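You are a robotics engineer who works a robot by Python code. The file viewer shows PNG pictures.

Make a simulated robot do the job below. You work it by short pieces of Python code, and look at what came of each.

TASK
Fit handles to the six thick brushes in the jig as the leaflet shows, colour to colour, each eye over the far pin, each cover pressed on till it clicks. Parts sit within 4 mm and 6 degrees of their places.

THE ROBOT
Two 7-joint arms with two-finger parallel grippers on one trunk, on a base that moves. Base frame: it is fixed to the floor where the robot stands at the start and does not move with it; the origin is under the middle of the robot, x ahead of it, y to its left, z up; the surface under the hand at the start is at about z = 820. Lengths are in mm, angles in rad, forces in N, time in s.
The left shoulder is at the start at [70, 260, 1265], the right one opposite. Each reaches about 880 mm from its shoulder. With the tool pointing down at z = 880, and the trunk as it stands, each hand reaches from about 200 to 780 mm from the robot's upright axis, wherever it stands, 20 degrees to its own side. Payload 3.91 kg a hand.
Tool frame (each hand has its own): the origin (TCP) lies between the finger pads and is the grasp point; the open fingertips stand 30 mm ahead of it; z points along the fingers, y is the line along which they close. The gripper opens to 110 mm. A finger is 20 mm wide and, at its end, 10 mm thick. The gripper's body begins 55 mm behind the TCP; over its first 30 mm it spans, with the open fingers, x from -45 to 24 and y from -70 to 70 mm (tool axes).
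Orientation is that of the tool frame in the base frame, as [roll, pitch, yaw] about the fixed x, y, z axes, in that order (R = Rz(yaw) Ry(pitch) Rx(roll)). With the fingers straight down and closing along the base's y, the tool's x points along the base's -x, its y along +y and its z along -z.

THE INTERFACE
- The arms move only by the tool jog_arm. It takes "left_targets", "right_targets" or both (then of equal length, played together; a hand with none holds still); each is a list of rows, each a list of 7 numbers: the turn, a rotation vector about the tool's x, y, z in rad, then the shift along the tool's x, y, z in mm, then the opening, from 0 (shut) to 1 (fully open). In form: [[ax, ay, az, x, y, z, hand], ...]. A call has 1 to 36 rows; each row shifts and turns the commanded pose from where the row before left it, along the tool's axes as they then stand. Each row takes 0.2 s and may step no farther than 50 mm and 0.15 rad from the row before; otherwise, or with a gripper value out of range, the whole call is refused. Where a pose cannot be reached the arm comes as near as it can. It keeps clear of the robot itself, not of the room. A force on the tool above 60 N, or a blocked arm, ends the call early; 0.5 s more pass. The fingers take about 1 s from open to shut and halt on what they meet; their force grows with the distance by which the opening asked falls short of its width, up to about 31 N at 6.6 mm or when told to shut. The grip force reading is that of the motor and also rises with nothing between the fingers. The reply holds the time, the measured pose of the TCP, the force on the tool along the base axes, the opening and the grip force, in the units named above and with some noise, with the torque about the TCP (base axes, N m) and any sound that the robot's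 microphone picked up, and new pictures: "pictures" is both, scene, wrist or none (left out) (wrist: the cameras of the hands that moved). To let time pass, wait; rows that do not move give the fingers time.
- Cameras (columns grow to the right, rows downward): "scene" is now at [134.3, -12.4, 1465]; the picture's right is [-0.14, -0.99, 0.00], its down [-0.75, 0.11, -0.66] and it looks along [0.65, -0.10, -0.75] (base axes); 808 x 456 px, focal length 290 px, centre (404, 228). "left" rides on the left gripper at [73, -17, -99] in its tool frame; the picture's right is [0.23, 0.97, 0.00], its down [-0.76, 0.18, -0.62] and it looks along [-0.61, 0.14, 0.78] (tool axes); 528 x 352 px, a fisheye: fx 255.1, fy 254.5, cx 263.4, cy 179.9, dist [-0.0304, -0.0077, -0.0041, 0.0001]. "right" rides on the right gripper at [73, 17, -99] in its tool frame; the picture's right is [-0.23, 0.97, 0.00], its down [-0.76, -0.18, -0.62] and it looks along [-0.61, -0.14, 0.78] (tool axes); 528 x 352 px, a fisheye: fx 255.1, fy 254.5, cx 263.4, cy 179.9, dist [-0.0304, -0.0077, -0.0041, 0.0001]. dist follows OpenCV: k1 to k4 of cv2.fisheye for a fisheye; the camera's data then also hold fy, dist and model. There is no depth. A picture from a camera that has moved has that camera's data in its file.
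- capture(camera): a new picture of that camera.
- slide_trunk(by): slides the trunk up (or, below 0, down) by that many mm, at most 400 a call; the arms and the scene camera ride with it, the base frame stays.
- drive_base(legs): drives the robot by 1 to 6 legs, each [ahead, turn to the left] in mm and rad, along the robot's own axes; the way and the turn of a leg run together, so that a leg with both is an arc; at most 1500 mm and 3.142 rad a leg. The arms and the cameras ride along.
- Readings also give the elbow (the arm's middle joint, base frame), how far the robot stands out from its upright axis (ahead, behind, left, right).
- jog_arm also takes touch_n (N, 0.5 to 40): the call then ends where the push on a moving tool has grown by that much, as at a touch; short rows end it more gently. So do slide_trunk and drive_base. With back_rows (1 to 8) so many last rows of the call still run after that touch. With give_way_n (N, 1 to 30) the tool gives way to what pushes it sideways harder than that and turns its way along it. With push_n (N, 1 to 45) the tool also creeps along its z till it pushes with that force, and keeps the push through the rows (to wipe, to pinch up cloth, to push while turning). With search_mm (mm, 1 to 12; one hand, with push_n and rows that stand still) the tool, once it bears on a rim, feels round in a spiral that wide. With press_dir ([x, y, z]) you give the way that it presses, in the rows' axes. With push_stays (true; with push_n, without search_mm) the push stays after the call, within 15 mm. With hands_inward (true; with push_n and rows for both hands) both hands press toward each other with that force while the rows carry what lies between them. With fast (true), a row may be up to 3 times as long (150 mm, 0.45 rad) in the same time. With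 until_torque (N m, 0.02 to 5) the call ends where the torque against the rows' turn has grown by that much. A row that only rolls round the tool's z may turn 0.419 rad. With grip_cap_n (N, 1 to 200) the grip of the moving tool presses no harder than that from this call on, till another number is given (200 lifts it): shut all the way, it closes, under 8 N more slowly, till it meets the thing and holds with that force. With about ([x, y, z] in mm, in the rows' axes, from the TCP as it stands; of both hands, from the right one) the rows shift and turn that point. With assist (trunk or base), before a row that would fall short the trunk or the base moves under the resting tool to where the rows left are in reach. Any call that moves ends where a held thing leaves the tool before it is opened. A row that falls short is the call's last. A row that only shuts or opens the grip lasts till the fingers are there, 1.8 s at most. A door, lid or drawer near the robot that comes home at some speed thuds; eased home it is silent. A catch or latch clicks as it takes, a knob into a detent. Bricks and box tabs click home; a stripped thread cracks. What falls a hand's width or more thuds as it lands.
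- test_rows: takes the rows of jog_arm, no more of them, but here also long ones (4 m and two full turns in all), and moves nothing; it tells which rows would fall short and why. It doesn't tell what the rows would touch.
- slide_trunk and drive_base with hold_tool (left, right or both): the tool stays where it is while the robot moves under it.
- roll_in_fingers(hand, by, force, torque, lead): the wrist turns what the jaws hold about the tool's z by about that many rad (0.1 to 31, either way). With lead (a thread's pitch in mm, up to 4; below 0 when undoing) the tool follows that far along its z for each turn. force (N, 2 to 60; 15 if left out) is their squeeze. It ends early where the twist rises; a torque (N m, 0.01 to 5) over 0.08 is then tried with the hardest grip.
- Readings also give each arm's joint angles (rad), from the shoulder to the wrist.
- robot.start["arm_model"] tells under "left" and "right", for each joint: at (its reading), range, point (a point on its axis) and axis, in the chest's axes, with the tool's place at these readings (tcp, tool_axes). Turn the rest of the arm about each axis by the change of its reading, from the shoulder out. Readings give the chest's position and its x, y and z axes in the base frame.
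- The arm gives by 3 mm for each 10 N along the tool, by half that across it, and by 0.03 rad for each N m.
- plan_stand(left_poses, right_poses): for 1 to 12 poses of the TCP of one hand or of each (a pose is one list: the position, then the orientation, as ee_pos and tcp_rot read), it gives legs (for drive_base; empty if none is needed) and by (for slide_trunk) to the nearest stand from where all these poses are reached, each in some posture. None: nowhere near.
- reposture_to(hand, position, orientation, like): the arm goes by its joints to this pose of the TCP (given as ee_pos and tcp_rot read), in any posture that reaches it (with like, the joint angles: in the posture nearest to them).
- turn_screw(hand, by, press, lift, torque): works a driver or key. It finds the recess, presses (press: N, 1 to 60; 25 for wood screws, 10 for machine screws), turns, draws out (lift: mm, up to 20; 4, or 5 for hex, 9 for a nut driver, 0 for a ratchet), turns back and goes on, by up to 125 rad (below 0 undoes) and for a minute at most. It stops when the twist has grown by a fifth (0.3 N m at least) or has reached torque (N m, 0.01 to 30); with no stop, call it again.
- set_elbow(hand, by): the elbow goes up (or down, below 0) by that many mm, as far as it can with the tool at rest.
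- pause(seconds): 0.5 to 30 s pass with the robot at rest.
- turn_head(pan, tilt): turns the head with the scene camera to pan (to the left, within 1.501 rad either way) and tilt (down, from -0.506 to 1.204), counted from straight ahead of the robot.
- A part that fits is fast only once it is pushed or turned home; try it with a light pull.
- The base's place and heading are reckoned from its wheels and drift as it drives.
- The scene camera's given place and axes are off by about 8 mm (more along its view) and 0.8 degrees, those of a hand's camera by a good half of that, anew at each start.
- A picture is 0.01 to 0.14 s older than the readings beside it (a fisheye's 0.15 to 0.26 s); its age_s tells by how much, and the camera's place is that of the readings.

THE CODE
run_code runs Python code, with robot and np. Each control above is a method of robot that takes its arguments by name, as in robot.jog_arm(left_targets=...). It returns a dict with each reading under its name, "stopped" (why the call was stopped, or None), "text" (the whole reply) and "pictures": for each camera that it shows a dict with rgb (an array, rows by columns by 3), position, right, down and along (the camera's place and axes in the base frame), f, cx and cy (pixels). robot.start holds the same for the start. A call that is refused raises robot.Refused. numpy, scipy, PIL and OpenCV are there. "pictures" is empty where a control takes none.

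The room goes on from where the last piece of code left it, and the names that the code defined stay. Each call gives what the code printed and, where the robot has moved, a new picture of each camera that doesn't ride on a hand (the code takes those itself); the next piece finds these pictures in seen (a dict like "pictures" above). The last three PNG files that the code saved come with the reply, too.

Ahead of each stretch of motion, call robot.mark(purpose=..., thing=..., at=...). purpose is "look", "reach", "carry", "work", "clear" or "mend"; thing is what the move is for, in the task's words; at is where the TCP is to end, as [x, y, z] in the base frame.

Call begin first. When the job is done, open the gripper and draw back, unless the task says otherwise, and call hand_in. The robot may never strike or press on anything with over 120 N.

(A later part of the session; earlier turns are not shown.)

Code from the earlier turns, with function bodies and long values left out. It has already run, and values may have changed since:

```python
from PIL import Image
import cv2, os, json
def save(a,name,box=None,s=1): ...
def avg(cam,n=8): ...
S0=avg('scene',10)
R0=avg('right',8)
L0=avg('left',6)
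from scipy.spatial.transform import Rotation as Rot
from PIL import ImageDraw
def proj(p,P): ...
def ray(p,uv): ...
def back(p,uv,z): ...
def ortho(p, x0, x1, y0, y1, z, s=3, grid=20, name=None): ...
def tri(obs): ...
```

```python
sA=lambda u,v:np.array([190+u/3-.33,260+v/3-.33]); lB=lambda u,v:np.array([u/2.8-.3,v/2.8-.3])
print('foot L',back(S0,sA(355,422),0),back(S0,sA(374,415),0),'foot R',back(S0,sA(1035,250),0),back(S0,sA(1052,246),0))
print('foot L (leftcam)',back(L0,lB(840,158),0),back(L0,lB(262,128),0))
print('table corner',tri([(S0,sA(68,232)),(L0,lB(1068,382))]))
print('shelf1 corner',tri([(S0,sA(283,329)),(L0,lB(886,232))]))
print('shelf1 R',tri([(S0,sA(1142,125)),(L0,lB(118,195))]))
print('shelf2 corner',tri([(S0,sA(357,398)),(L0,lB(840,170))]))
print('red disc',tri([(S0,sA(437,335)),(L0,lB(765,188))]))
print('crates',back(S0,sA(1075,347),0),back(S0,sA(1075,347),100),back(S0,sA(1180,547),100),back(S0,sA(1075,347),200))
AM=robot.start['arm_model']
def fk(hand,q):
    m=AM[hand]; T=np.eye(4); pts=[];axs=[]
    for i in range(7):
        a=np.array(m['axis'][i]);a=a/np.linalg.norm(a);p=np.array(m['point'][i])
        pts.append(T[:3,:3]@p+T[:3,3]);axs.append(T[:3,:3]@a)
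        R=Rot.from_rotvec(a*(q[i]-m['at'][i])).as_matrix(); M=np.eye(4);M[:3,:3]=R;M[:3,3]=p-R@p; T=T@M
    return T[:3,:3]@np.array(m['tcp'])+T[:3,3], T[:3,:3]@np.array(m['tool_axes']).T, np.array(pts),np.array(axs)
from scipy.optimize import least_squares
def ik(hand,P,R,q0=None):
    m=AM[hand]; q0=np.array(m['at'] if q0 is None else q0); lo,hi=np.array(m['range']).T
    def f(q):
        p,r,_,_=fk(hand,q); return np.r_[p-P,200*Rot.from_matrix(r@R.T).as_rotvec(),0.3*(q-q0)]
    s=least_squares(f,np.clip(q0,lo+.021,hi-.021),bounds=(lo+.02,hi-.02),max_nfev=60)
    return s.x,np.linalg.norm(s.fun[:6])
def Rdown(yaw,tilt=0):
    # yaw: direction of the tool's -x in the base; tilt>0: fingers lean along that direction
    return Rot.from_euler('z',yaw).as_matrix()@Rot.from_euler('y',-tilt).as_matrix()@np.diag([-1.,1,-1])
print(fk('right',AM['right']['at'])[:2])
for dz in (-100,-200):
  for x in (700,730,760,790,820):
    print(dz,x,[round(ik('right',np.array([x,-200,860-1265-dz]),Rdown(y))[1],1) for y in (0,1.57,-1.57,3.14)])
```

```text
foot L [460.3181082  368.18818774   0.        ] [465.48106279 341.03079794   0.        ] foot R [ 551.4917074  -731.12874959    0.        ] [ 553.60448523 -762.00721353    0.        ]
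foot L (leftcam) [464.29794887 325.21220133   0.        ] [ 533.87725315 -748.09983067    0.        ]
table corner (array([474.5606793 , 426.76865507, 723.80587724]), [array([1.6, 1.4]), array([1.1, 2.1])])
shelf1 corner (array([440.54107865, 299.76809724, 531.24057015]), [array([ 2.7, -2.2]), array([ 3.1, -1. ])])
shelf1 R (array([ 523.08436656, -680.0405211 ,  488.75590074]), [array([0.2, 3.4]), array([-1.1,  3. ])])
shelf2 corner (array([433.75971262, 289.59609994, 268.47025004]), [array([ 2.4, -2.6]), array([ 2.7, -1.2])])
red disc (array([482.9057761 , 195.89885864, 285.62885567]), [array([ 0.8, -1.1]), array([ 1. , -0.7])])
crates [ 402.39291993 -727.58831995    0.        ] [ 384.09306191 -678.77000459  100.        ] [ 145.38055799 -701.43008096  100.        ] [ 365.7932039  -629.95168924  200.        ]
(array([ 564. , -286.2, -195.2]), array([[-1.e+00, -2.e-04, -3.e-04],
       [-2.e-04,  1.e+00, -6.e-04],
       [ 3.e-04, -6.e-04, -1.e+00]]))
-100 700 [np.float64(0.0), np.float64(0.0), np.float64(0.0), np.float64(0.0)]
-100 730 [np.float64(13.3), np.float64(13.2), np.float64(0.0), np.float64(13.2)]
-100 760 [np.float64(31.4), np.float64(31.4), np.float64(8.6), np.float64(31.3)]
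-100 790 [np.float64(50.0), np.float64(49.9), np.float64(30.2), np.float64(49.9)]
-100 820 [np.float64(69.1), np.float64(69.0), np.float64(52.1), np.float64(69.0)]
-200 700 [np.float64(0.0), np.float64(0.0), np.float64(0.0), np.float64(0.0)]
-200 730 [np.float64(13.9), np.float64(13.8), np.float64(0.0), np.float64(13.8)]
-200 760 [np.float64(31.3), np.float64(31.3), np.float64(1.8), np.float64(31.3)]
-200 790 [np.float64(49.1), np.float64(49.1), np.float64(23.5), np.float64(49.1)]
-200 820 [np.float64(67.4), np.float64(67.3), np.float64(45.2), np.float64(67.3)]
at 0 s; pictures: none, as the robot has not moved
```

```python
def rel(P,yaw,st):
    x0,y0,th=st; c,s=np.cos(th),np.sin(th); d=np.array(P[:2])-[x0,y0]
    return [c*d[0]+s*d[1],-s*d[0]+c*d[1],P[2]],yaw-th
def pose(P,yaw): 
    return [float(v) for v in P]+[float(v) for v in Rot.from_matrix(Rdown(yaw)).as_euler('xyz')]
far=[([1048,-165,858],1.62),([1012,-55,858],.49),([1002,-220,858],-.75),([1010,-107,858],.07),([990,-12,858],.07)]
near=[([565,-60,870],.07),([572,-160,870],.07),([582,-303,870],.07),([565,-60,930],.07),([572,-160,930],.07),([750,245,880],.07)]
import time
for st in [(165,0,.6),(165,0,.8),(165,70,.8),(165,0,1.0),(165,90,1.0),(165,-80,1.0),(165,0,1.25),(165,-100,1.25)]:
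    out=[]
    for S in (far,near,far+near):
        t=time.time()
        r=robot.plan_stand(right_poses=[pose(*rel(P,y,st)) for P,y in S]); out.append(r['text'].replace('\n',' '))
    print(st,out)
```

```text
(165, 0, 0.6) ['legs: [[0.0, -0.464], [167.7, 0.0], [0.0, 0.464]] by: 0.0', 'legs: [[0.0, -1.571], [-150.0, 0.0], [0.0, 1.571]] by: -100.0', 'legs: [[0.0, -0.464], [167.7, 0.0], [0.0, 0.988]] by: -500.0']
(165, 0, 0.8) ['legs: [[0.0, -0.785], [106.1, 0.0], [0.0, 0.785]] by: -100.0', 'legs: [[0.0, 0.785], [106.1, 0.0], [0.0, -0.785]] by: 100.0', 'legs: [[0.0, -1.107], [167.7, 0.0], [0.0, 1.107]] by: -500.0']
(165, 70, 0.8) ['legs: [[0.0, -1.107], [167.7, 0.0], [0.0, 1.107]] by: 0.0', 'legs: [] by: 100.0', 'legs: [[0.0, -1.107], [167.7, 0.0], [0.0, 1.368]] by: -500.0']
(165, 0, 1.0) ['legs: [[0.0, -1.571], [150.0, 0.0], [0.0, 1.571]] by: 0.0', 'legs: [] by: 100.0', 'legs: [[0.0, -1.571], [225.0, 0.0], [0.0, 1.833]] by: -500.0']
(165, 90, 1.0) ['legs: [[0.0, -1.571], [150.0, 0.0], [0.0, 1.571]] by: 0.0', 'legs: [] by: 100.0', 'legs: [[0.0, -0.983], [270.4, 0.0], [0.0, 0.983]] by: 100.0']
(165, -80, 1.0) ['legs: [[0.0, -1.571], [150.0, 0.0], [0.0, 1.571]] by: 0.0', 'legs: [[0.0, 0.785], [106.1, 0.0], [0.0, -0.785]] by: 100.0', 'legs: [[0.0, -1.107], [167.7, 0.0], [0.0, 1.107]] by: -500.0']
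(165, 0, 1.25) ['legs: [[0.0, -1.571], [150.0, 0.0], [0.0, 1.571]] by: 0.0', 'legs: [] by: 100.0', 'legs: [[0.0, -0.785], [212.1, 0.0], [0.0, 0.785]] by: 100.0']
(165, -100, 1.25) ['legs: [[0.0, -1.571], [75.0, 0.0], [0.0, 1.571]] by: -100.0', 'legs: [] by: 100.0', 'legs: [[0.0, -1.107], [167.7, 0.0], [0.0, 1.107]] by: -500.0']
at 0 s; pictures: scene
```

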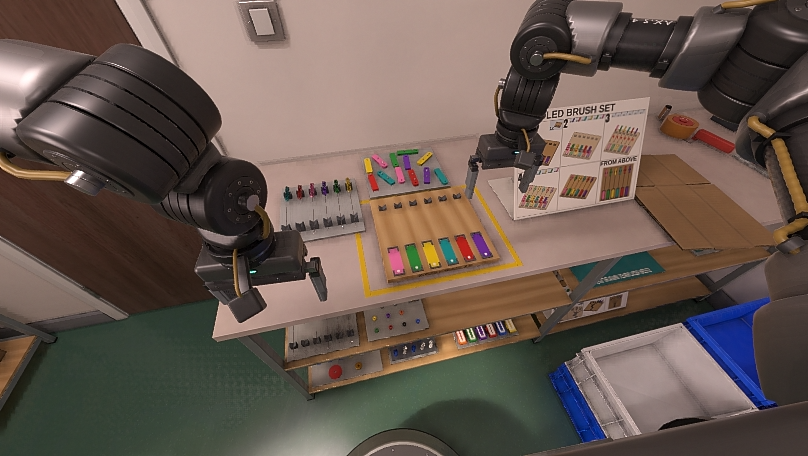

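```python
def rows_to(P0,R0_,P1,R1,hand=1.0):
    return [list(Rot.from_matrix(R0_.T@R1).as_rotvec())+list(R0_.T@(np.array(P1)-P0))+[hand]]
Pr=np.array(robot.start['right_ee_pos']); Rr=Rdown(0)
for st in [(165,0,1.0),(165,-100,1.25)]:
  for P,y in far[:3]+near[:3]+near[-1:]:
    p,yy=rel(P,y,st)
    rows=rows_to(Pr,Rr,np.array(p)+[0,0,0],Rdown(yy))
    r=robot.test_rows(right_targets=[[float(v) for v in r_] for r_ in rows])
    print(st,P,np.round(p),round(yy,2),r['text'])
```

```text
(165, 0, 1.0) [1048, -165, 858] [ 338. -832.  858.] 0.62 every row is in reach
(165, 0, 1.0) [1012, -55, 858] [ 411. -742.  858.] -0.51 every row is in reach
(165, 0, 1.0) [1002, -220, 858] [ 267. -823.  858.] -1.75 every row is in reach
(165, 0, 1.0) [565, -60, 870] [ 166. -369.  870.] -0.93 right hand would fall short: row 1 (row 1: joint 5, 7 at its end (1 is at the shoulder); short by 345.0 mm and 0.698 rad; the last pose is in reach with the trunk moved by 50.0 mm; with assist the robot looks for a place from which the rows are in reach)
(165, 0, 1.0) [572, -160, 870] [  85. -429.  870.] -0.93 right hand would fall short: row 1 (row 1: joint 5, 7 at its end (1 is at the shoulder); short by 416.0 mm and 0.716 rad; the last pose is in reach with the trunk moved by 50.0 mm; with assist the robot looks for a place from which the rows are in reach)
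(165, 0, 1.0) [582, -303, 870] [ -30. -515.  870.] -0.93 right hand would fall short: row 1 (row 1: joint 5, 7 at its end (1 is at the shoulder); short by 519.0 mm and 0.733 rad; another posture of the arm reaches the last pose; with assist the robot looks for a place from which the rows are in reach)
(165, 0, 1.0) [750, 245, 880] [ 522. -360.  880.] -0.93 right hand would fall short: row 1 (row 1: joint 5, 7 at its end (1 is at the shoulder); short by 78.0 mm and 0.349 rad; another posture of the arm reaches the last pose; with assist the robot looks for a place from which the rows are in reach)
(165, -100, 1.25) [1048, -165, 858] [ 217. -858.  858.] 0.37 every row is in reach
(165, -100, 1.25) [1012, -55, 858] [ 310. -790.  858.] -0.76 every row is in reach
(165, -100, 1.25) [1002, -220, 858] [ 150. -832.  858.] -2.0 every row is in reach
(165, -100, 1.25) [565, -60, 870] [ 164. -367.  870.] -1.18 right hand would fall short: row 1 (row 1: joint 5, 7 at its end (1 is at the shoulder); short by 358.0 mm and 0.925 rad; the last pose is in reach with the trunk moved by 50.0 mm; with assist the robot looks for a place from which the rows are in reach)
(165, -100, 1.25) [572, -160, 870] [  71. -405.  870.] -1.18 right hand would fall short: row 1 (row 1: joint 5, 7 at its end (1 is at the shoulder); short by 441.0 mm and 0.96 rad; the last pose is in reach with the trunk moved by 50.0 mm; with assist the robot looks for a place from which the rows are in reach)
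(165, -100, 1.25) [582, -303, 870] [ -61. -460.  870.] -1.18 right hand would fall short: row 1 (row 1: joint 5, 7 at its end (1 is at the shoulder); short by 558.0 mm and 0.977 rad; another posture of the arm reaches the last pose; with assist the robot looks for a place from which the rows are in reach)
(165, -100, 1.25) [750, 245, 880] [ 512. -446.  880.] -1.18 right hand would fall short: row 1 (row 1: joint 5, 7 at its end (1 is at the shoulder); short by 104.0 mm and 0.489 rad; another posture of the arm reaches the last pose; with assist the robot looks for a place from which the rows are in reach)
at 0 s; pictures: scene
```

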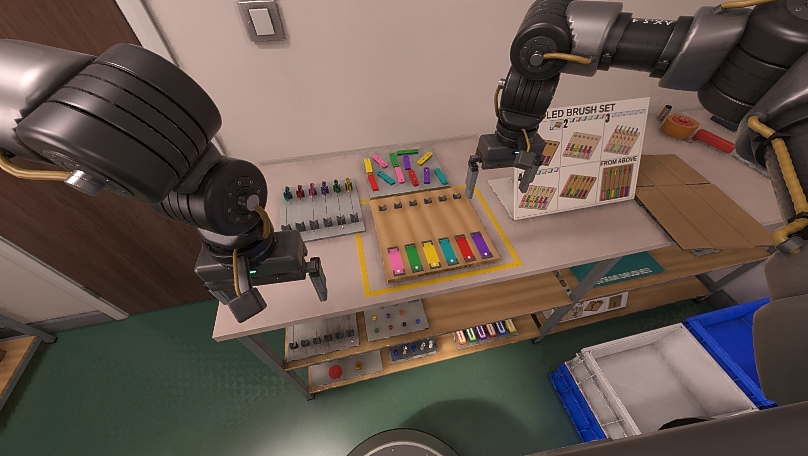

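```python
import re
def testseq(seq,st,dz,P0=None,y0=0.0):
    P=Pr.copy() if P0 is None else np.array(P0,float); yaw=y0; rows=[]; idx=[]
    for k,(Pw,yw) in enumerate(seq):
        p,y=rel(Pw,yw,st); p=np.array(p,float); p[2]-=dz
        n=max(1,int(np.ceil(abs(y-yaw)/2.5)))
        Ps,ys=P.copy(),yaw
        for i in range(1,n+1):
            p1=Ps+(p-Ps)*i/n; y1=ys+(y-ys)*i/n
            rows+=rows_to(P,Rdown(yaw),p1,Rdown(y1),.3); P,yaw=p1,y1; idx.append(k)
    t=robot.test_rows(right_targets=[[float(v) for v in r_] for r_ in rows])['text']
    return t if 'every' in t else t[:230]+' idx '+str(idx)
F=np.pi+.07
seqs={'green':[([900,-100,980],2.5),([1048,-165,920],np.pi+1.62),([1048,-165,858],np.pi+1.62),([1048,-165,920],np.pi+1.62),([568,-110,920],F),([568,-110,865],F)],
'pink':[([900,-100,980],2.5),([1012,-55,920],np.pi+.49),([1012,-55,858],np.pi+.49),([1012,-55,920],np.pi+.49),([565,-60,920],F),([565,-60,865],F)],
'yellow':[([900,-100,980],.5),([1002,-220,920],-.75),([1002,-220,858],-.75),([1002,-220,920],-.75),([572,-160,920],F),([572,-160,865],F),([582,-303,920],F),([582,-303,865],F)]}
for st,dz in [((165,0,.7),0),((165,0,.7),50),((165,70,.85),50),((165,0,1.0),50),((165,70,1.0),50),((165,70,1.0),100)]:
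    print('==',st,dz)
    for k,s in seqs.items():
        try: print(k,testseq(s,st,dz))
        except Exception as e: print(k,e)
```

```text
== (165, 0, 0.7) 0
green right hand would fall short: row 2, 3, 4, 5, 6 (row 2: joint 3 at its end (1 is at the shoulder); short by 26.0 mm and 0.314 rad; the last pose is in reach with the trunk moved by 50.0 mm; with assist the robot looks for a place f idx [0, 1, 2, 3, 4, 5]
pink right hand would fall short: row 3, 5, 6 (row 3: joint 3 at its end (1 is at the shoulder); short by 11.0 mm and 0.0 rad; another posture of the arm reaches the last pose; with assist the robot looks for a place from which the row idx [0, 1, 2, 3, 4, 5]
yellow right hand would fall short: row 6, 7, 8 (row 6: joint 3, 4 at its end (1 is at the shoulder); short by 56.0 mm and 0.489 rad; another posture of the arm reaches the last pose; with assist the robot looks for a place from which th idx [0, 1, 2, 3, 4, 4, 5, 6, 7]
== (165, 0, 0.7) 50
green right hand would fall short: row 2, 3, 4, 5 (row 2: joint 3 at its end (1 is at the shoulder); short by 30.0 mm and 0.367 rad; another posture of the arm reaches the last pose; with assist the robot looks for a place from which th idx [0, 1, 2, 3, 4, 5]
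pink right hand would fall short: row 3, 4 (row 3: joint 3 at its end (1 is at the shoulder); short by 52.0 mm and 0.0 rad; another posture of the arm reaches the last pose; with assist the robot looks for a place from which the rows a idx [0, 1, 2, 3, 4, 5]
yellow right hand would fall short: row 3, 6 (row 3: joint 7 at its end (1 is at the shoulder); short by 8.0 mm and 0.0 rad; another posture of the arm reaches the last pose; with assist the robot looks for a place from which the rows ar idx [0, 1, 2, 3, 4, 4, 5, 6, 7]
== (165, 70, 0.85) 50
green right hand would fall short: row 2, 3, 4, 5, 6 (row 2: joint 3 at its end (1 is at the shoulder); short by 5.0 mm and 0.052 rad; another posture of the arm reaches the last pose; with assist the robot looks for a place from which  idx [0, 1, 2, 3, 4, 5]
pink right hand would fall short: row 5 (row 5: joint 3, 4 at its end (1 is at the shoulder); short by 39.0 mm and 0.035 rad; another posture of the arm reaches the last pose; with assist the robot looks for a place from which the rows idx [0, 1, 2, 3, 4, 5]
yellow every row is in reach
== (165, 0, 1.0) 50
green right hand would fall short: row 5, 6 (row 5: joint 4 at its end (1 is at the shoulder); short by 51.0 mm and 0.157 rad; another posture of the arm reaches the last pose; with assist the robot looks for a place from which the rows idx [0, 1, 2, 3, 4, 5]
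pink right hand would fall short: row 5, 6 (row 5: joint 4 at its end (1 is at the shoulder); short by 58.0 mm and 0.052 rad; another posture of the arm reaches the last pose; with assist the robot looks for a place from which the rows idx [0, 1, 2, 3, 4, 5]
yellow right hand would fall short: row 6 (row 6: joint 4 at its end (1 is at the shoulder); short by 25.0 mm and 0.227 rad; another posture of the arm reaches the last pose; with assist the robot looks for a place from which the rows ar idx [0, 1, 2, 3, 4, 4, 5, 6, 7]
== (165, 70, 1.0) 50
green right hand would fall short: row 3, 5 (row 3: the arm is stretched; short by 21.0 mm and 0.0 rad; another posture of the arm reaches the last pose; with assist the robot looks for a place from which the rows are in reach) idx [0, 1, 2, 3, 4, 5]
pink right hand would fall short: row 5, 6 (row 5: joint 4 at its end (1 is at the shoulder); short by 49.0 mm and 0.052 rad; another posture of the arm reaches the last pose; with assist the robot looks for a place from which the rows idx [0, 1, 2, 3, 4, 5]
yellow every row is in reach
== (165, 70, 1.0) 100
green right hand would fall short: row 2, 3, 4 (row 2: the arm is stretched; short by 4.0 mm and 0.035 rad; another posture of the arm reaches the last pose; with assist the robot looks for a place from which the rows are in reach) idx [0, 1, 2, 3, 4, 5]
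pink every row is in reach
yellow right hand would fall short: row 3 (row 3: joint 7 at its end (1 is at the shoulder); short by 28.0 mm and 0.0 rad; another posture of the arm reaches the last pose; with assist the robot looks for a place from which the rows are  idx [0, 1, 2, 3, 4, 4, 5, 6, 7]
at 0 s; pictures: scene
```

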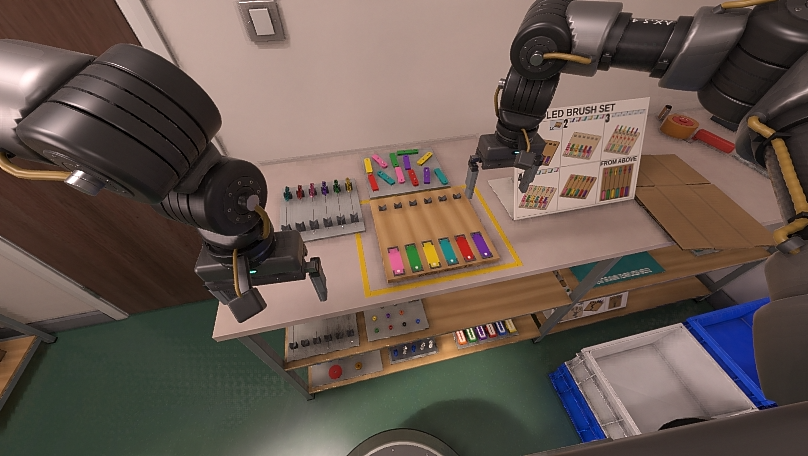

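```python
def short(t):
    return 'OK' if 'every' in t else re.sub(r'\(1 is at the shoulder\)|right hand would fall short:','',t)[:110]
def bseq(yw,yr,yj):
    xr=760-(yr-50)*.07; xj=630-(yj+55)*.07
    return [([800,-100,950],min(yw,3.0) if yw>1 else .6),([xr,yr,920],yw),([xr,yr,870],yw),([xr,yr,920],yw),([xj,yj,920],yw),([xj,yj,865],yw)]
for st,dz in [((165,50,1.0),110),((165,50,.2),0),((165,50,.2),-100),((165,50,.3),0),((165,50,.1),-100),((165,50,.4),110)]:
  for yw in ((.07,2*np.pi+.07) if st[2]>.35 else (.07,)):
    print('==',st,dz,round(yw,2))
    for yr,yj in ((245,-200),(205,-250),(165,-55),(125,-300),(85,-105),(45,-150)):
        try: print('  ',yr,yj,short(testseq(bseq(yw,yr,yj),st,dz)))
        except Exception as e: print(k,e)
print(back(S0,np.array([[130,314],[205,297],[55,338.]]),0))
```

```text
== (165, 50, 1.0) 110 0.07
   245 -200  row 2, 4, 5 (row 2: joint 5, 7 at its end ; short by 39.0 mm and 0.07 rad; another posture of the arm reaches
   205 -250  row 2, 4, 5 (row 2: joint 5, 7 at its end ; short by 28.0 mm and 0.052 rad; another posture of the arm reache
   165 -55  row 2, 4, 5 (row 2: joint 5, 7 at its end ; short by 12.0 mm and 0.035 rad; another posture of the arm reache
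   125 -300 OK
   85 -105  row 2 (row 2: joint 7 at its end ; short by 8.0 mm and 0.017 rad; another posture of the arm reaches the last
   45 -150 OK
== (165, 50, 1.0) 110 6.35
   245 -200  row 6, 7 (row 6: joint 3, 7 at its end ; short by 276.0 mm and 0.0 rad; another posture of the arm reaches th
   205 -250  row 6, 7 (row 6: joint 3, 7 at its end ; short by 347.0 mm and 0.0 rad; another posture of the arm reaches th
   165 -55  row 6, 7 (row 6: joint 3, 7 at its end ; short by 126.0 mm and 0.0 rad; another posture of the arm reaches th
   125 -300  row 4, 6, 7 (row 4: joint 3, 7 at its end ; short by 37.0 mm and 0.017 rad; another posture of the arm reache
   85 -105  row 3, 4, 5, 6, 7 (row 3: joint 3, 7 at its end ; short by 6.0 mm and 0.122 rad; another posture of the arm r
   45 -150  row 3, 4, 5, 6, 7 (row 3: joint 3, 7 at its end ; short by 9.0 mm and 0.227 rad; another posture of the arm r
== (165, 50, 0.2) 0 0.07
   245 -200  row 2, 3, 4 (row 2: joint 2, 7 at its end ; short by 22.0 mm and 0.035 rad; another posture of the arm reache
   205 -250 OK
   165 -55  row 5, 6 (row 5: joint 5, 7 at its end ; short by 125.0 mm and 0.0 rad; another posture of the arm reaches th
   125 -300 OK
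   85 -105  row 5, 6 (row 5: joint 5, 7 at its end ; short by 87.0 mm and 0.0 rad; another posture of the arm reaches the
   45 -150 OK
== (165, 50, 0.2) -100 0.07
   245 -200  row 2, 3, 4, 5, 6 (row 2: joint 2, 7 at its end ; short by 12.0 mm and 0.017 rad; another posture of the arm 
   205 -250  row 5 (row 5: joint 5, 7 at its end ; short by 316.0 mm and 0.0 rad; another posture of the arm reaches the l
   165 -55  row 5, 6 (row 5: joint 5, 7 at its end ; short by 172.0 mm and 0.0 rad; another posture of the arm reaches th
   125 -300 OK
   85 -105  row 5, 6 (row 5: joint 5, 7 at its end ; short by 148.0 mm and 0.0 rad; the last pose is in reach with the tr
   45 -150  row 5, 6 (row 5: joint 5, 7 at its end ; short by 127.0 mm and 0.0 rad; the last pose is in reach with the tr
== (165, 50, 0.3) 0 0.07
   245 -200  row 5 (row 5: joint 5, 7 at its end ; short by 309.0 mm and 0.0 rad; another posture of the arm reaches the l
   205 -250  row 5 (row 5: joint 5, 7 at its end ; short by 304.0 mm and 0.0 rad; another posture of the arm reaches the l
   165 -55  row 5, 6 (row 5: joint 5, 7 at its end ; short by 168.0 mm and 0.0 rad; another posture of the arm reaches th
   125 -300 OK
   85 -105  row 5, 6 (row 5: joint 5, 7 at its end ; short by 137.0 mm and 0.0 rad; another posture of the arm reaches th
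   45 -150  row 5 (row 5: joint 5, 7 at its end ; short by 93.0 mm and 0.0 rad; another posture of the arm reaches the la
== (165, 50, 0.1) -100 0.07
   245 -200  row 2, 3, 4, 5 (row 2: joint 2 at its end ; short by 68.0 mm and 0.105 rad; another posture of the arm reache
   205 -250  row 2, 3, 4 (row 2: joint 2 at its end ; short by 25.0 mm and 0.035 rad; another posture of the arm reaches t
   165 -55  row 5, 6 (row 5: joint 5, 7 at its end ; short by 127.0 mm and 0.0 rad; another posture of the arm reaches th
   125 -300 OK
   85 -105  row 5, 6 (row 5: joint 5, 7 at its end ; short by 97.0 mm and 0.0 rad; the last pose is in reach with the tru
   45 -150  row 5 (row 5: joint 5, 7 at its end ; short by 35.0 mm and 0.0 rad; another posture of the arm reaches the la
== (165, 50, 0.4) 110 0.07
   245 -200 OK
   205 -250 OK
   165 -55  row 5 (row 5: joint 5, 7 at its end ; short by 63.0 mm and 0.0 rad; another posture of the arm reaches the la
   125 -300 OK
   85 -105 OK
   45 -150 OK
== (165, 50, 0.4) 110 6.35
   245 -200  row 5, 7, 8 (row 5: joint 3, 7 at its end ; short by 51.0 mm and 0.0 rad; another posture of the arm reaches 
   205 -250  row 5, 7, 8 (row 5: joint 3, 7 at its end ; short by 37.0 mm and 0.0 rad; another posture of the arm reaches 
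   165 -55  row 5, 7, 8 (row 5: joint 3, 7 at its end ; short by 37.0 mm and 0.0 rad; another posture of the arm reaches 
   125 -300  row 5, 6, 7, 8 (row 5: joint 3, 7 at its end ; short by 41.0 mm and 0.017 rad; another posture of the arm rea
   85 -105  row 4, 5, 6, 7, 8 (row 4: joint 3, 7 at its end ; short by 3.0 mm and 0.07 rad; another posture of the arm re
   45 -150  row 4, 5, 6, 7, 8 (row 4: joint 3, 7 at its end ; short by 5.0 mm and 0.122 rad; another posture of the arm r
[[1007.82582686 1334.19100029    0.        ]
 [1054.85304252  969.00038476    0.        ]
 [ 925.04494311 1648.13612706    0.        ]]
at 0 s; pictures: scene
```

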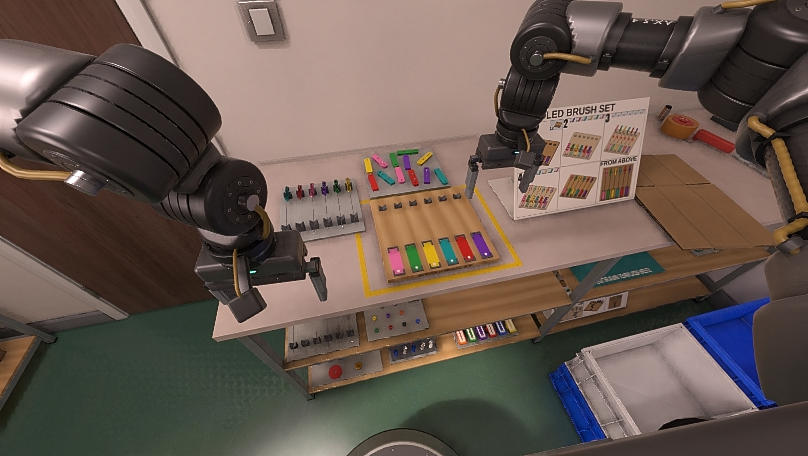

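```python
r=robot.capture(camera='right'); print(r.keys())
ps=[robot.capture(camera='right')['pictures']['right'] for i in range(6)]
print(np.array([np.r_[p['position'],p['along'],p['right']] for p in ps]))
print({k:v for k,v in R0.items() if k!='rgb'})
save(R0['rgb'],'a.png',(210,0,450,130),6)
save(R0['rgb'],'b.png',(40,130,240,330),5)
```

```text
dict_keys(['stopped', 'text', 'taken', 'pictures'])
[[ 4.9220e+02 -2.6870e+02  1.1683e+03  6.0720e-01 -1.4120e-01 -7.8190e-01
   2.2630e-01  9.7410e-01 -2.0000e-04]
 [ 4.9220e+02 -2.6870e+02  1.1683e+03  6.0720e-01 -1.4120e-01 -7.8190e-01
   2.2630e-01  9.7410e-01 -2.0000e-04]
 [ 4.9220e+02 -2.6870e+02  1.1683e+03  6.0720e-01 -1.4120e-01 -7.8190e-01
   2.2630e-01  9.7410e-01 -2.0000e-04]
 [ 4.9220e+02 -2.6870e+02  1.1683e+03  6.0720e-01 -1.4120e-01 -7.8190e-01
   2.2630e-01  9.7410e-01 -2.0000e-04]
 [ 4.9220e+02 -2.6870e+02  1.1683e+03  6.0720e-01 -1.4120e-01 -7.8190e-01
   2.2630e-01  9.7410e-01 -2.0000e-04]
 [ 4.9220e+02 -2.6870e+02  1.1683e+03  6.0720e-01 -1.4120e-01 -7.8190e-01
   2.2630e-01  9.7410e-01 -2.0000e-04]]
{'position': array([ 492.2, -268.7, 1168.3]), 'right': array([ 2.263e-01,  9.741e-01, -2.000e-04]), 'down': array([ 0.7616, -0.1768,  0.6234]), 'along': array([ 0.6072, -0.1412, -0.7819]), 'f': 255.1, 'cx': 263.4, 'cy': 179.9, 'fy': 254.5, 'dist': array([-0.0304, -0.0077, -0.0041,  0.0001]), 'model': 'fisheye', 'age_s': 0.173}
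at 0 s; pictures: a.png, b.png
```

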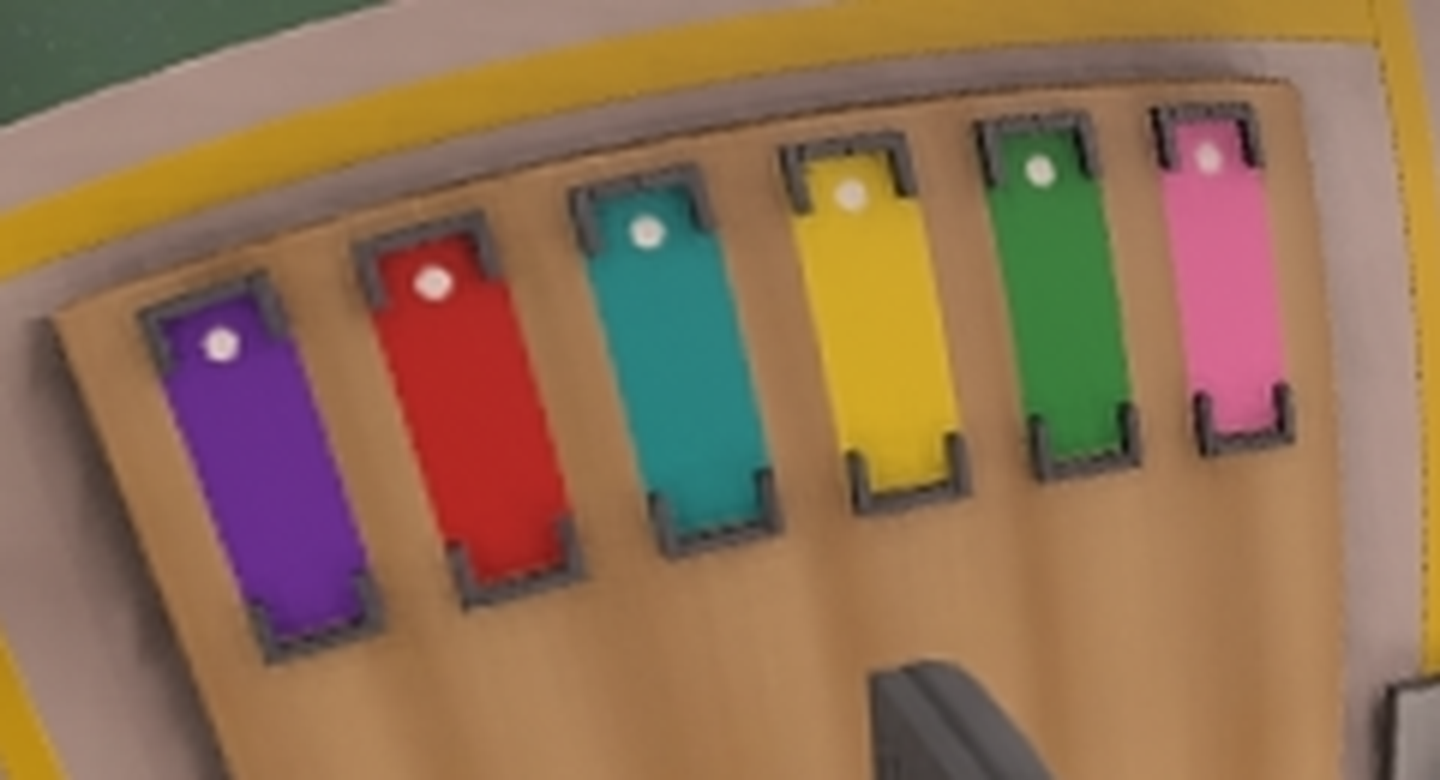

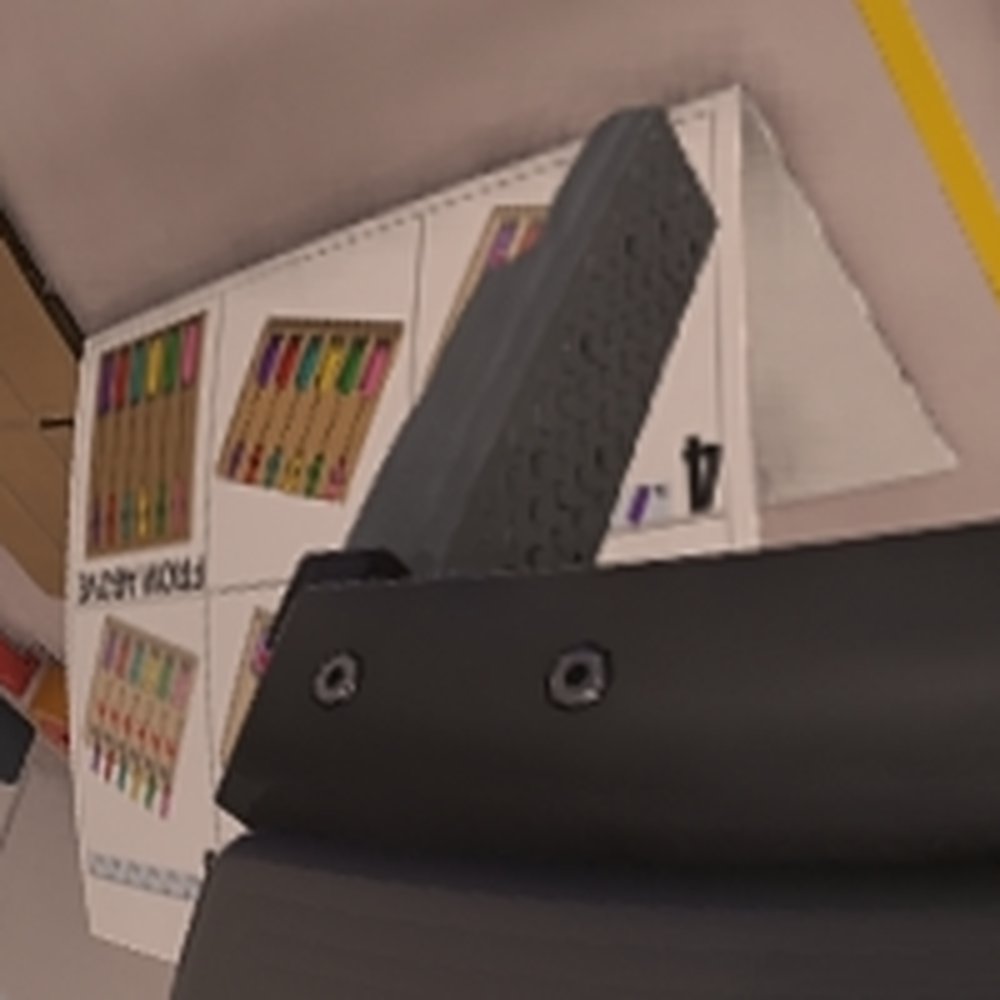

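```python
import pickle
CAMS=[]   # all hand pictures
LOG=[]
CT=np.array([73.,17.,-99.])
def camR(p):
    M=np.stack([p['right'],p['down'],p['along']],1); U,_,V=np.linalg.svd(M); return U@V
RC_nom=Rot.from_euler('xyz',[np.pi,0,np.pi-0.0002]).as_matrix().T@camR(R0)   # camera axes in tool frame (first guess)
print(RC_nom.round(4))
ST=dict(P=None,R=None,g=1.0,last=robot.start)
def tool_of(p):
    R=camR(p)@RC_nom.T; return p['position']-R@CT,R
def snap(n=4,tag=''):
    p=avg('right',n); p['tag']=tag; p['w']=ST['last']['right_grip_width']; p['ee']=np.array(ST['last']['right_ee_pos']); p['rpy']=np.array(ST['last']['right_tcp_rot'])
    p['base']=ST['last']['robot x, y, heading']; p['q']=ST['last']['right_joint angles']; p['id']=len(CAMS)
    CAMS.append(p); return p
def here():
    return tool_of(robot.capture(camera='right')['pictures']['right'])
def yaw_of(R): return np.arctan2(-R[1,0],-R[0,0])
def brief(r):
    ST['last']=r; LOG.append(r)
    print('t',r['time'],'stop',r['stopped'],'ee',r['right_ee_pos'],r['right_tcp_rot'],'F',r['right_contact_force'],'T',r['right_wrist_torque'],'w',r['right_grip_width'],'gf',r['right_grip_force'],'q',r['right_joint angles'],'chest',r['chest position'])
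    known=('time','left_','right_','trunk travel','robot x','stands out','chest','head pan')
    ex=[l for l in r['text'].split('\n') if not l.startswith(known)]
    if ex: print('   >>',ex)
    return r
def path_rows(P0,R0_,wps,g0,vmax=42.,wmax=.14,blend=True):
    """wps: list of (P, yaw(unwrapped), grip). smooth rows through them"""
    y0=ST['yaw']+((yaw_of(R0_)-ST['yaw']+np.pi)%(2*np.pi)-np.pi)
    K=[np.r_[P0,y0,g0]]+[np.r_[p,y,g] for p,y,g in wps]; K=np.array(K,float)
    d=np.diff(K,axis=0); L=np.maximum(np.maximum(np.linalg.norm(d[:,:3],axis=1)/vmax,np.abs(d[:,3])/wmax),np.abs(d[:,4])/.25)+1e-6
    s=np.r_[0,np.cumsum(L)]; T=s[-1]
    n=int(np.ceil(T+(1.0 if T>1.2 else 0.2)))
    while True:
        w=np.ones(n)
        if n>=3: w[0]=.55; w[-1]=.4
        u=np.r_[0,np.cumsum(w)]/w.sum()*T
        if np.diff(u).max()<=1.04: break
        n+=1
    Q=np.stack([np.interp(u,s,K[:,j]) for j in range(5)],1)
    rows=[];P,R=np.array(P0,float),R0_
    E=Rot.from_matrix(R0_@Rdown(y0).T).as_rotvec()
    for i in range(1,n+1):
        R1=Rot.from_rotvec(E*(1-i/n)).as_matrix()@Rdown(Q[i,3])
        rows+=rows_to(P,R,Q[i,:3],R1,float(np.clip(Q[i,4],0,1))); P,R=Q[i,:3],R1
    return [[float(v) for v in r_] for r_ in rows]
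ST['yaw']=0.
def go(wps,test=True,vmax=42.,**kw):
    P,R=here(); rows=path_rows(P,R,wps,ST['g'],vmax=vmax)
    if test:
        t=robot.test_rows(right_targets=rows)['text']
        if 'every' not in t: print('NOT MOVED',len(rows),t); return None
    r=robot.jog_arm(right_targets=rows,**kw); ST['g']=wps[-1][2]; ST['yaw']=wps[-1][1]
    brief(r); P,R=here(); print('   cam-derived',P.round(1),round(yaw_of(R),4),'zaxis',R[:,2].round(4),'rows',len(rows)); return r
robot.mark(purpose='reach',thing='purple lower handle half',at=[680,-190,1000])
go([([680,-190,1000],0.0,.38)])
p1=snap(6,'way1'); S1=avg('scene',8)
save(p1['rgb'],'a.png',None,2.5); save(S1['rgb'],'b.png',(495,90,660,230),8)
```

```text
[[-2.261e-01 -7.617e-01 -6.072e-01]
 [ 9.741e-01 -1.767e-01 -1.411e-01]
 [ 2.000e-04 -6.234e-01  7.819e-01]]
t 1.6 stop None ee [678.5, -191.5, 1002.3] [-3.14, 0.0, 3.141] F [0.7, -0.4, 0.8] T [-0.02, 0.05, 0.0] w 41.9 gf 0.1 q [1.74, 0.079, -2.199, 0.806, -1.222, 0.538, 2.34] chest [0.3, -0.6, 1264.8]
   >> ["right joints allow a turn about the tool's z of: [0.873, -5.585]"]
   cam-derived [ 679.1 -190.3 1000.9] -0.0019 zaxis [-2.0e-04 -1.7e-03 -1.0e+00] rows 5
at 2 s; pictures: scene, a.png, b.png
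```

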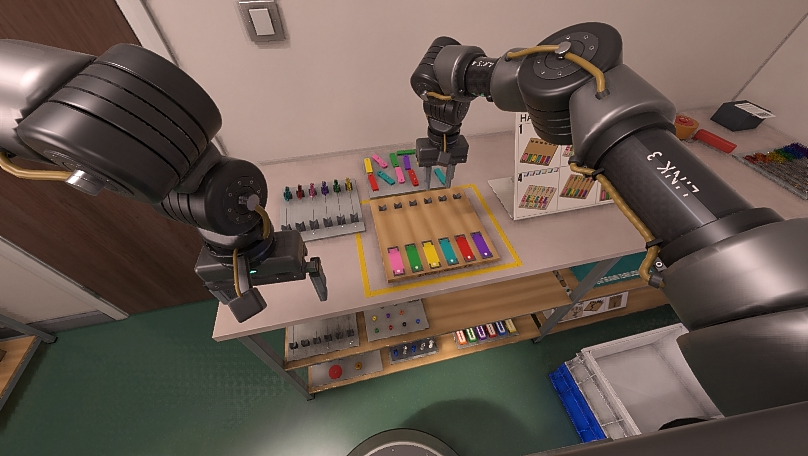

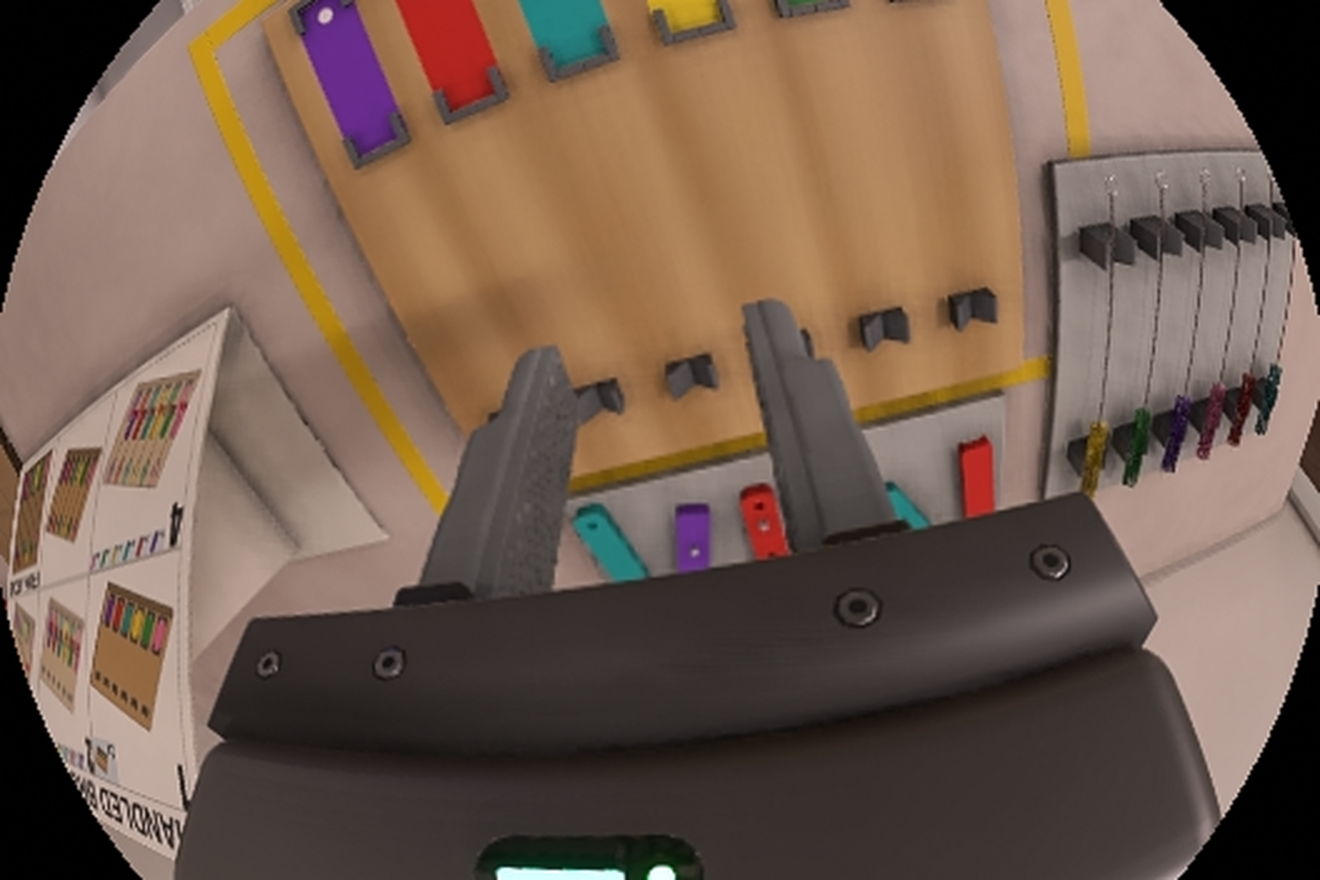

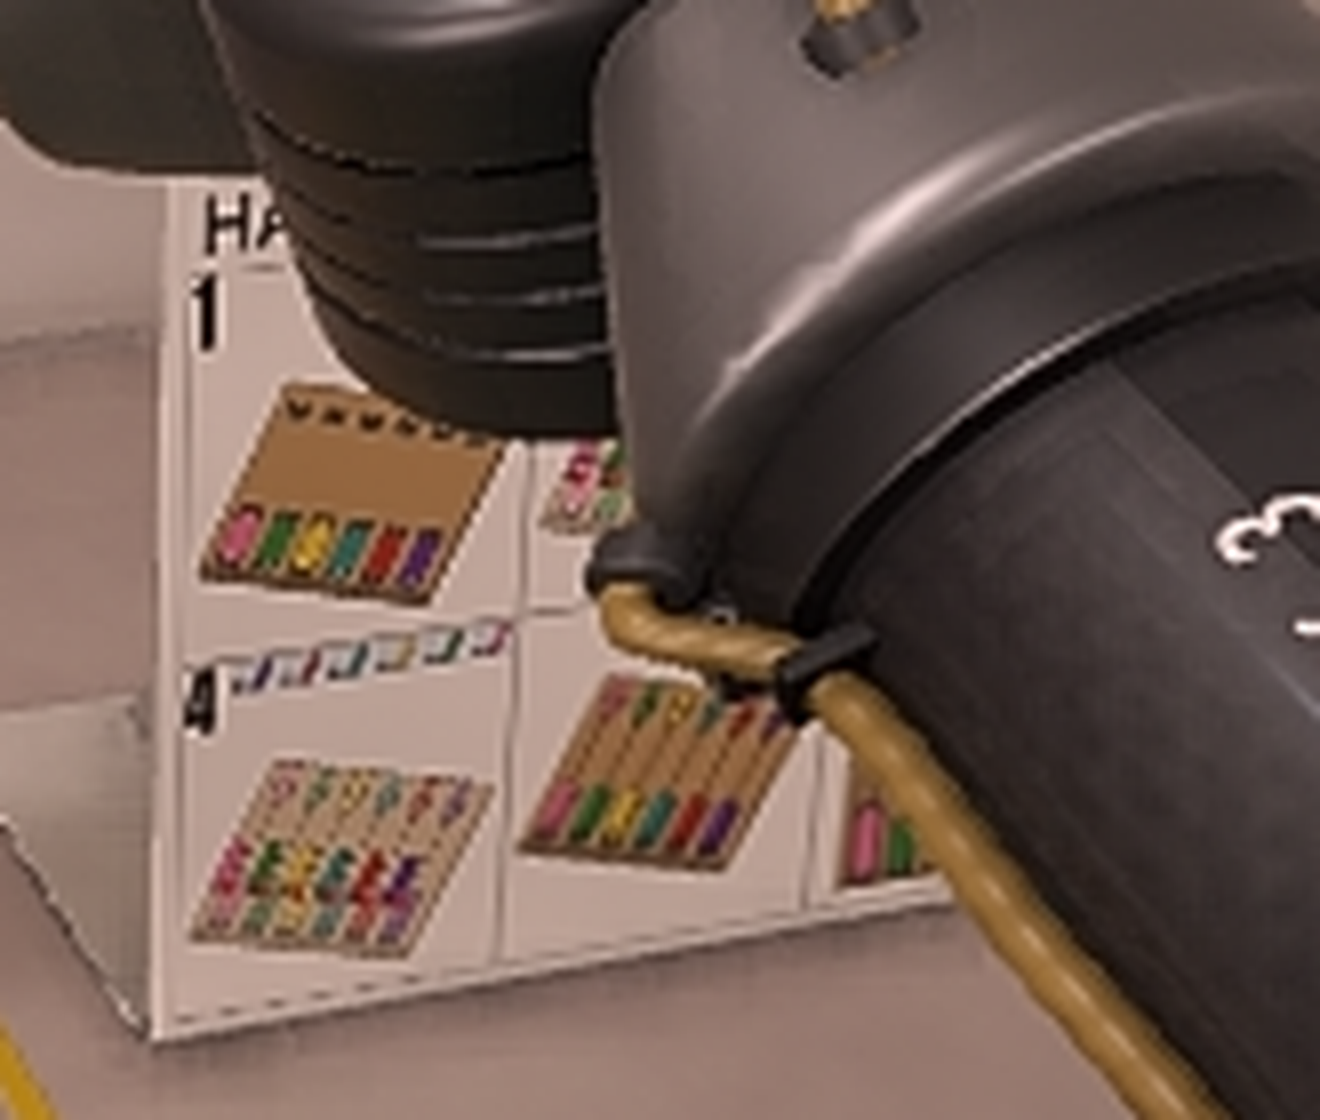

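```python
print(ST['last']['right_elbow'])
A=back(S0,np.array([514.2,219.6]),820); B=back(S0,np.array([633.8,198.5]),820); print(A,B)
print(tri([(S0,np.array([514.2,219.6])),(R0,np.array([187.4,147.])),(p1,np.array([92.,122.6]))]))
print(tri([(S0,np.array([633.8,198.5])),(R0,np.array([55.5,197.]))]))
print('topR',tri([(S0,np.array([649.5,96.7])),(R0,np.array([58.,316.5]))]))
def plane_view(p,O,U,V,w,h,s):
    a,b=np.meshgrid(np.arange(int(w*s))/s,h-np.arange(int(h*s))/s)
    uv=proj(p,O+a[...,None]*U+b[...,None]*V).astype(np.float32)
    return cv2.remap(p['rgb'],uv[...,0],uv[...,1],cv2.INTER_CUBIC)
O=np.array([668,-440,820.]);U=np.array([.07,-.997,0]);V=np.array([.26,.02,.965])
save(plane_view(p1,O-20*U,U,V,460,320,3),'a.png'); save(plane_view(R0,O-20*U,U,V,460,320,3),'b.png')
save(p1['rgb'],'c.png',(410,50,528,210),7)
```

```text
[447.1, -266.2, 1312.6]
[ 675.44464746 -428.72792625  820.        ] [ 707.94309498 -848.20765582  820.        ]
(array([ 662.55046552, -425.61353676,  833.61781688]), [array([2. , 0.1]), array([3.4, 0.5]), array([ 0.1, -0.3])])
(array([ 673.54769317, -798.01189431,  859.00114005]), [array([ 0. , -0.1]), array([ 0. , -0.1])])
topR (array([ 828.30561769, -806.46536932, 1093.7745863 ]), [array([0.8, 1.6]), array([1.2, 2. ])])
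at 2 s; pictures: a.png, b.png, c.png
```

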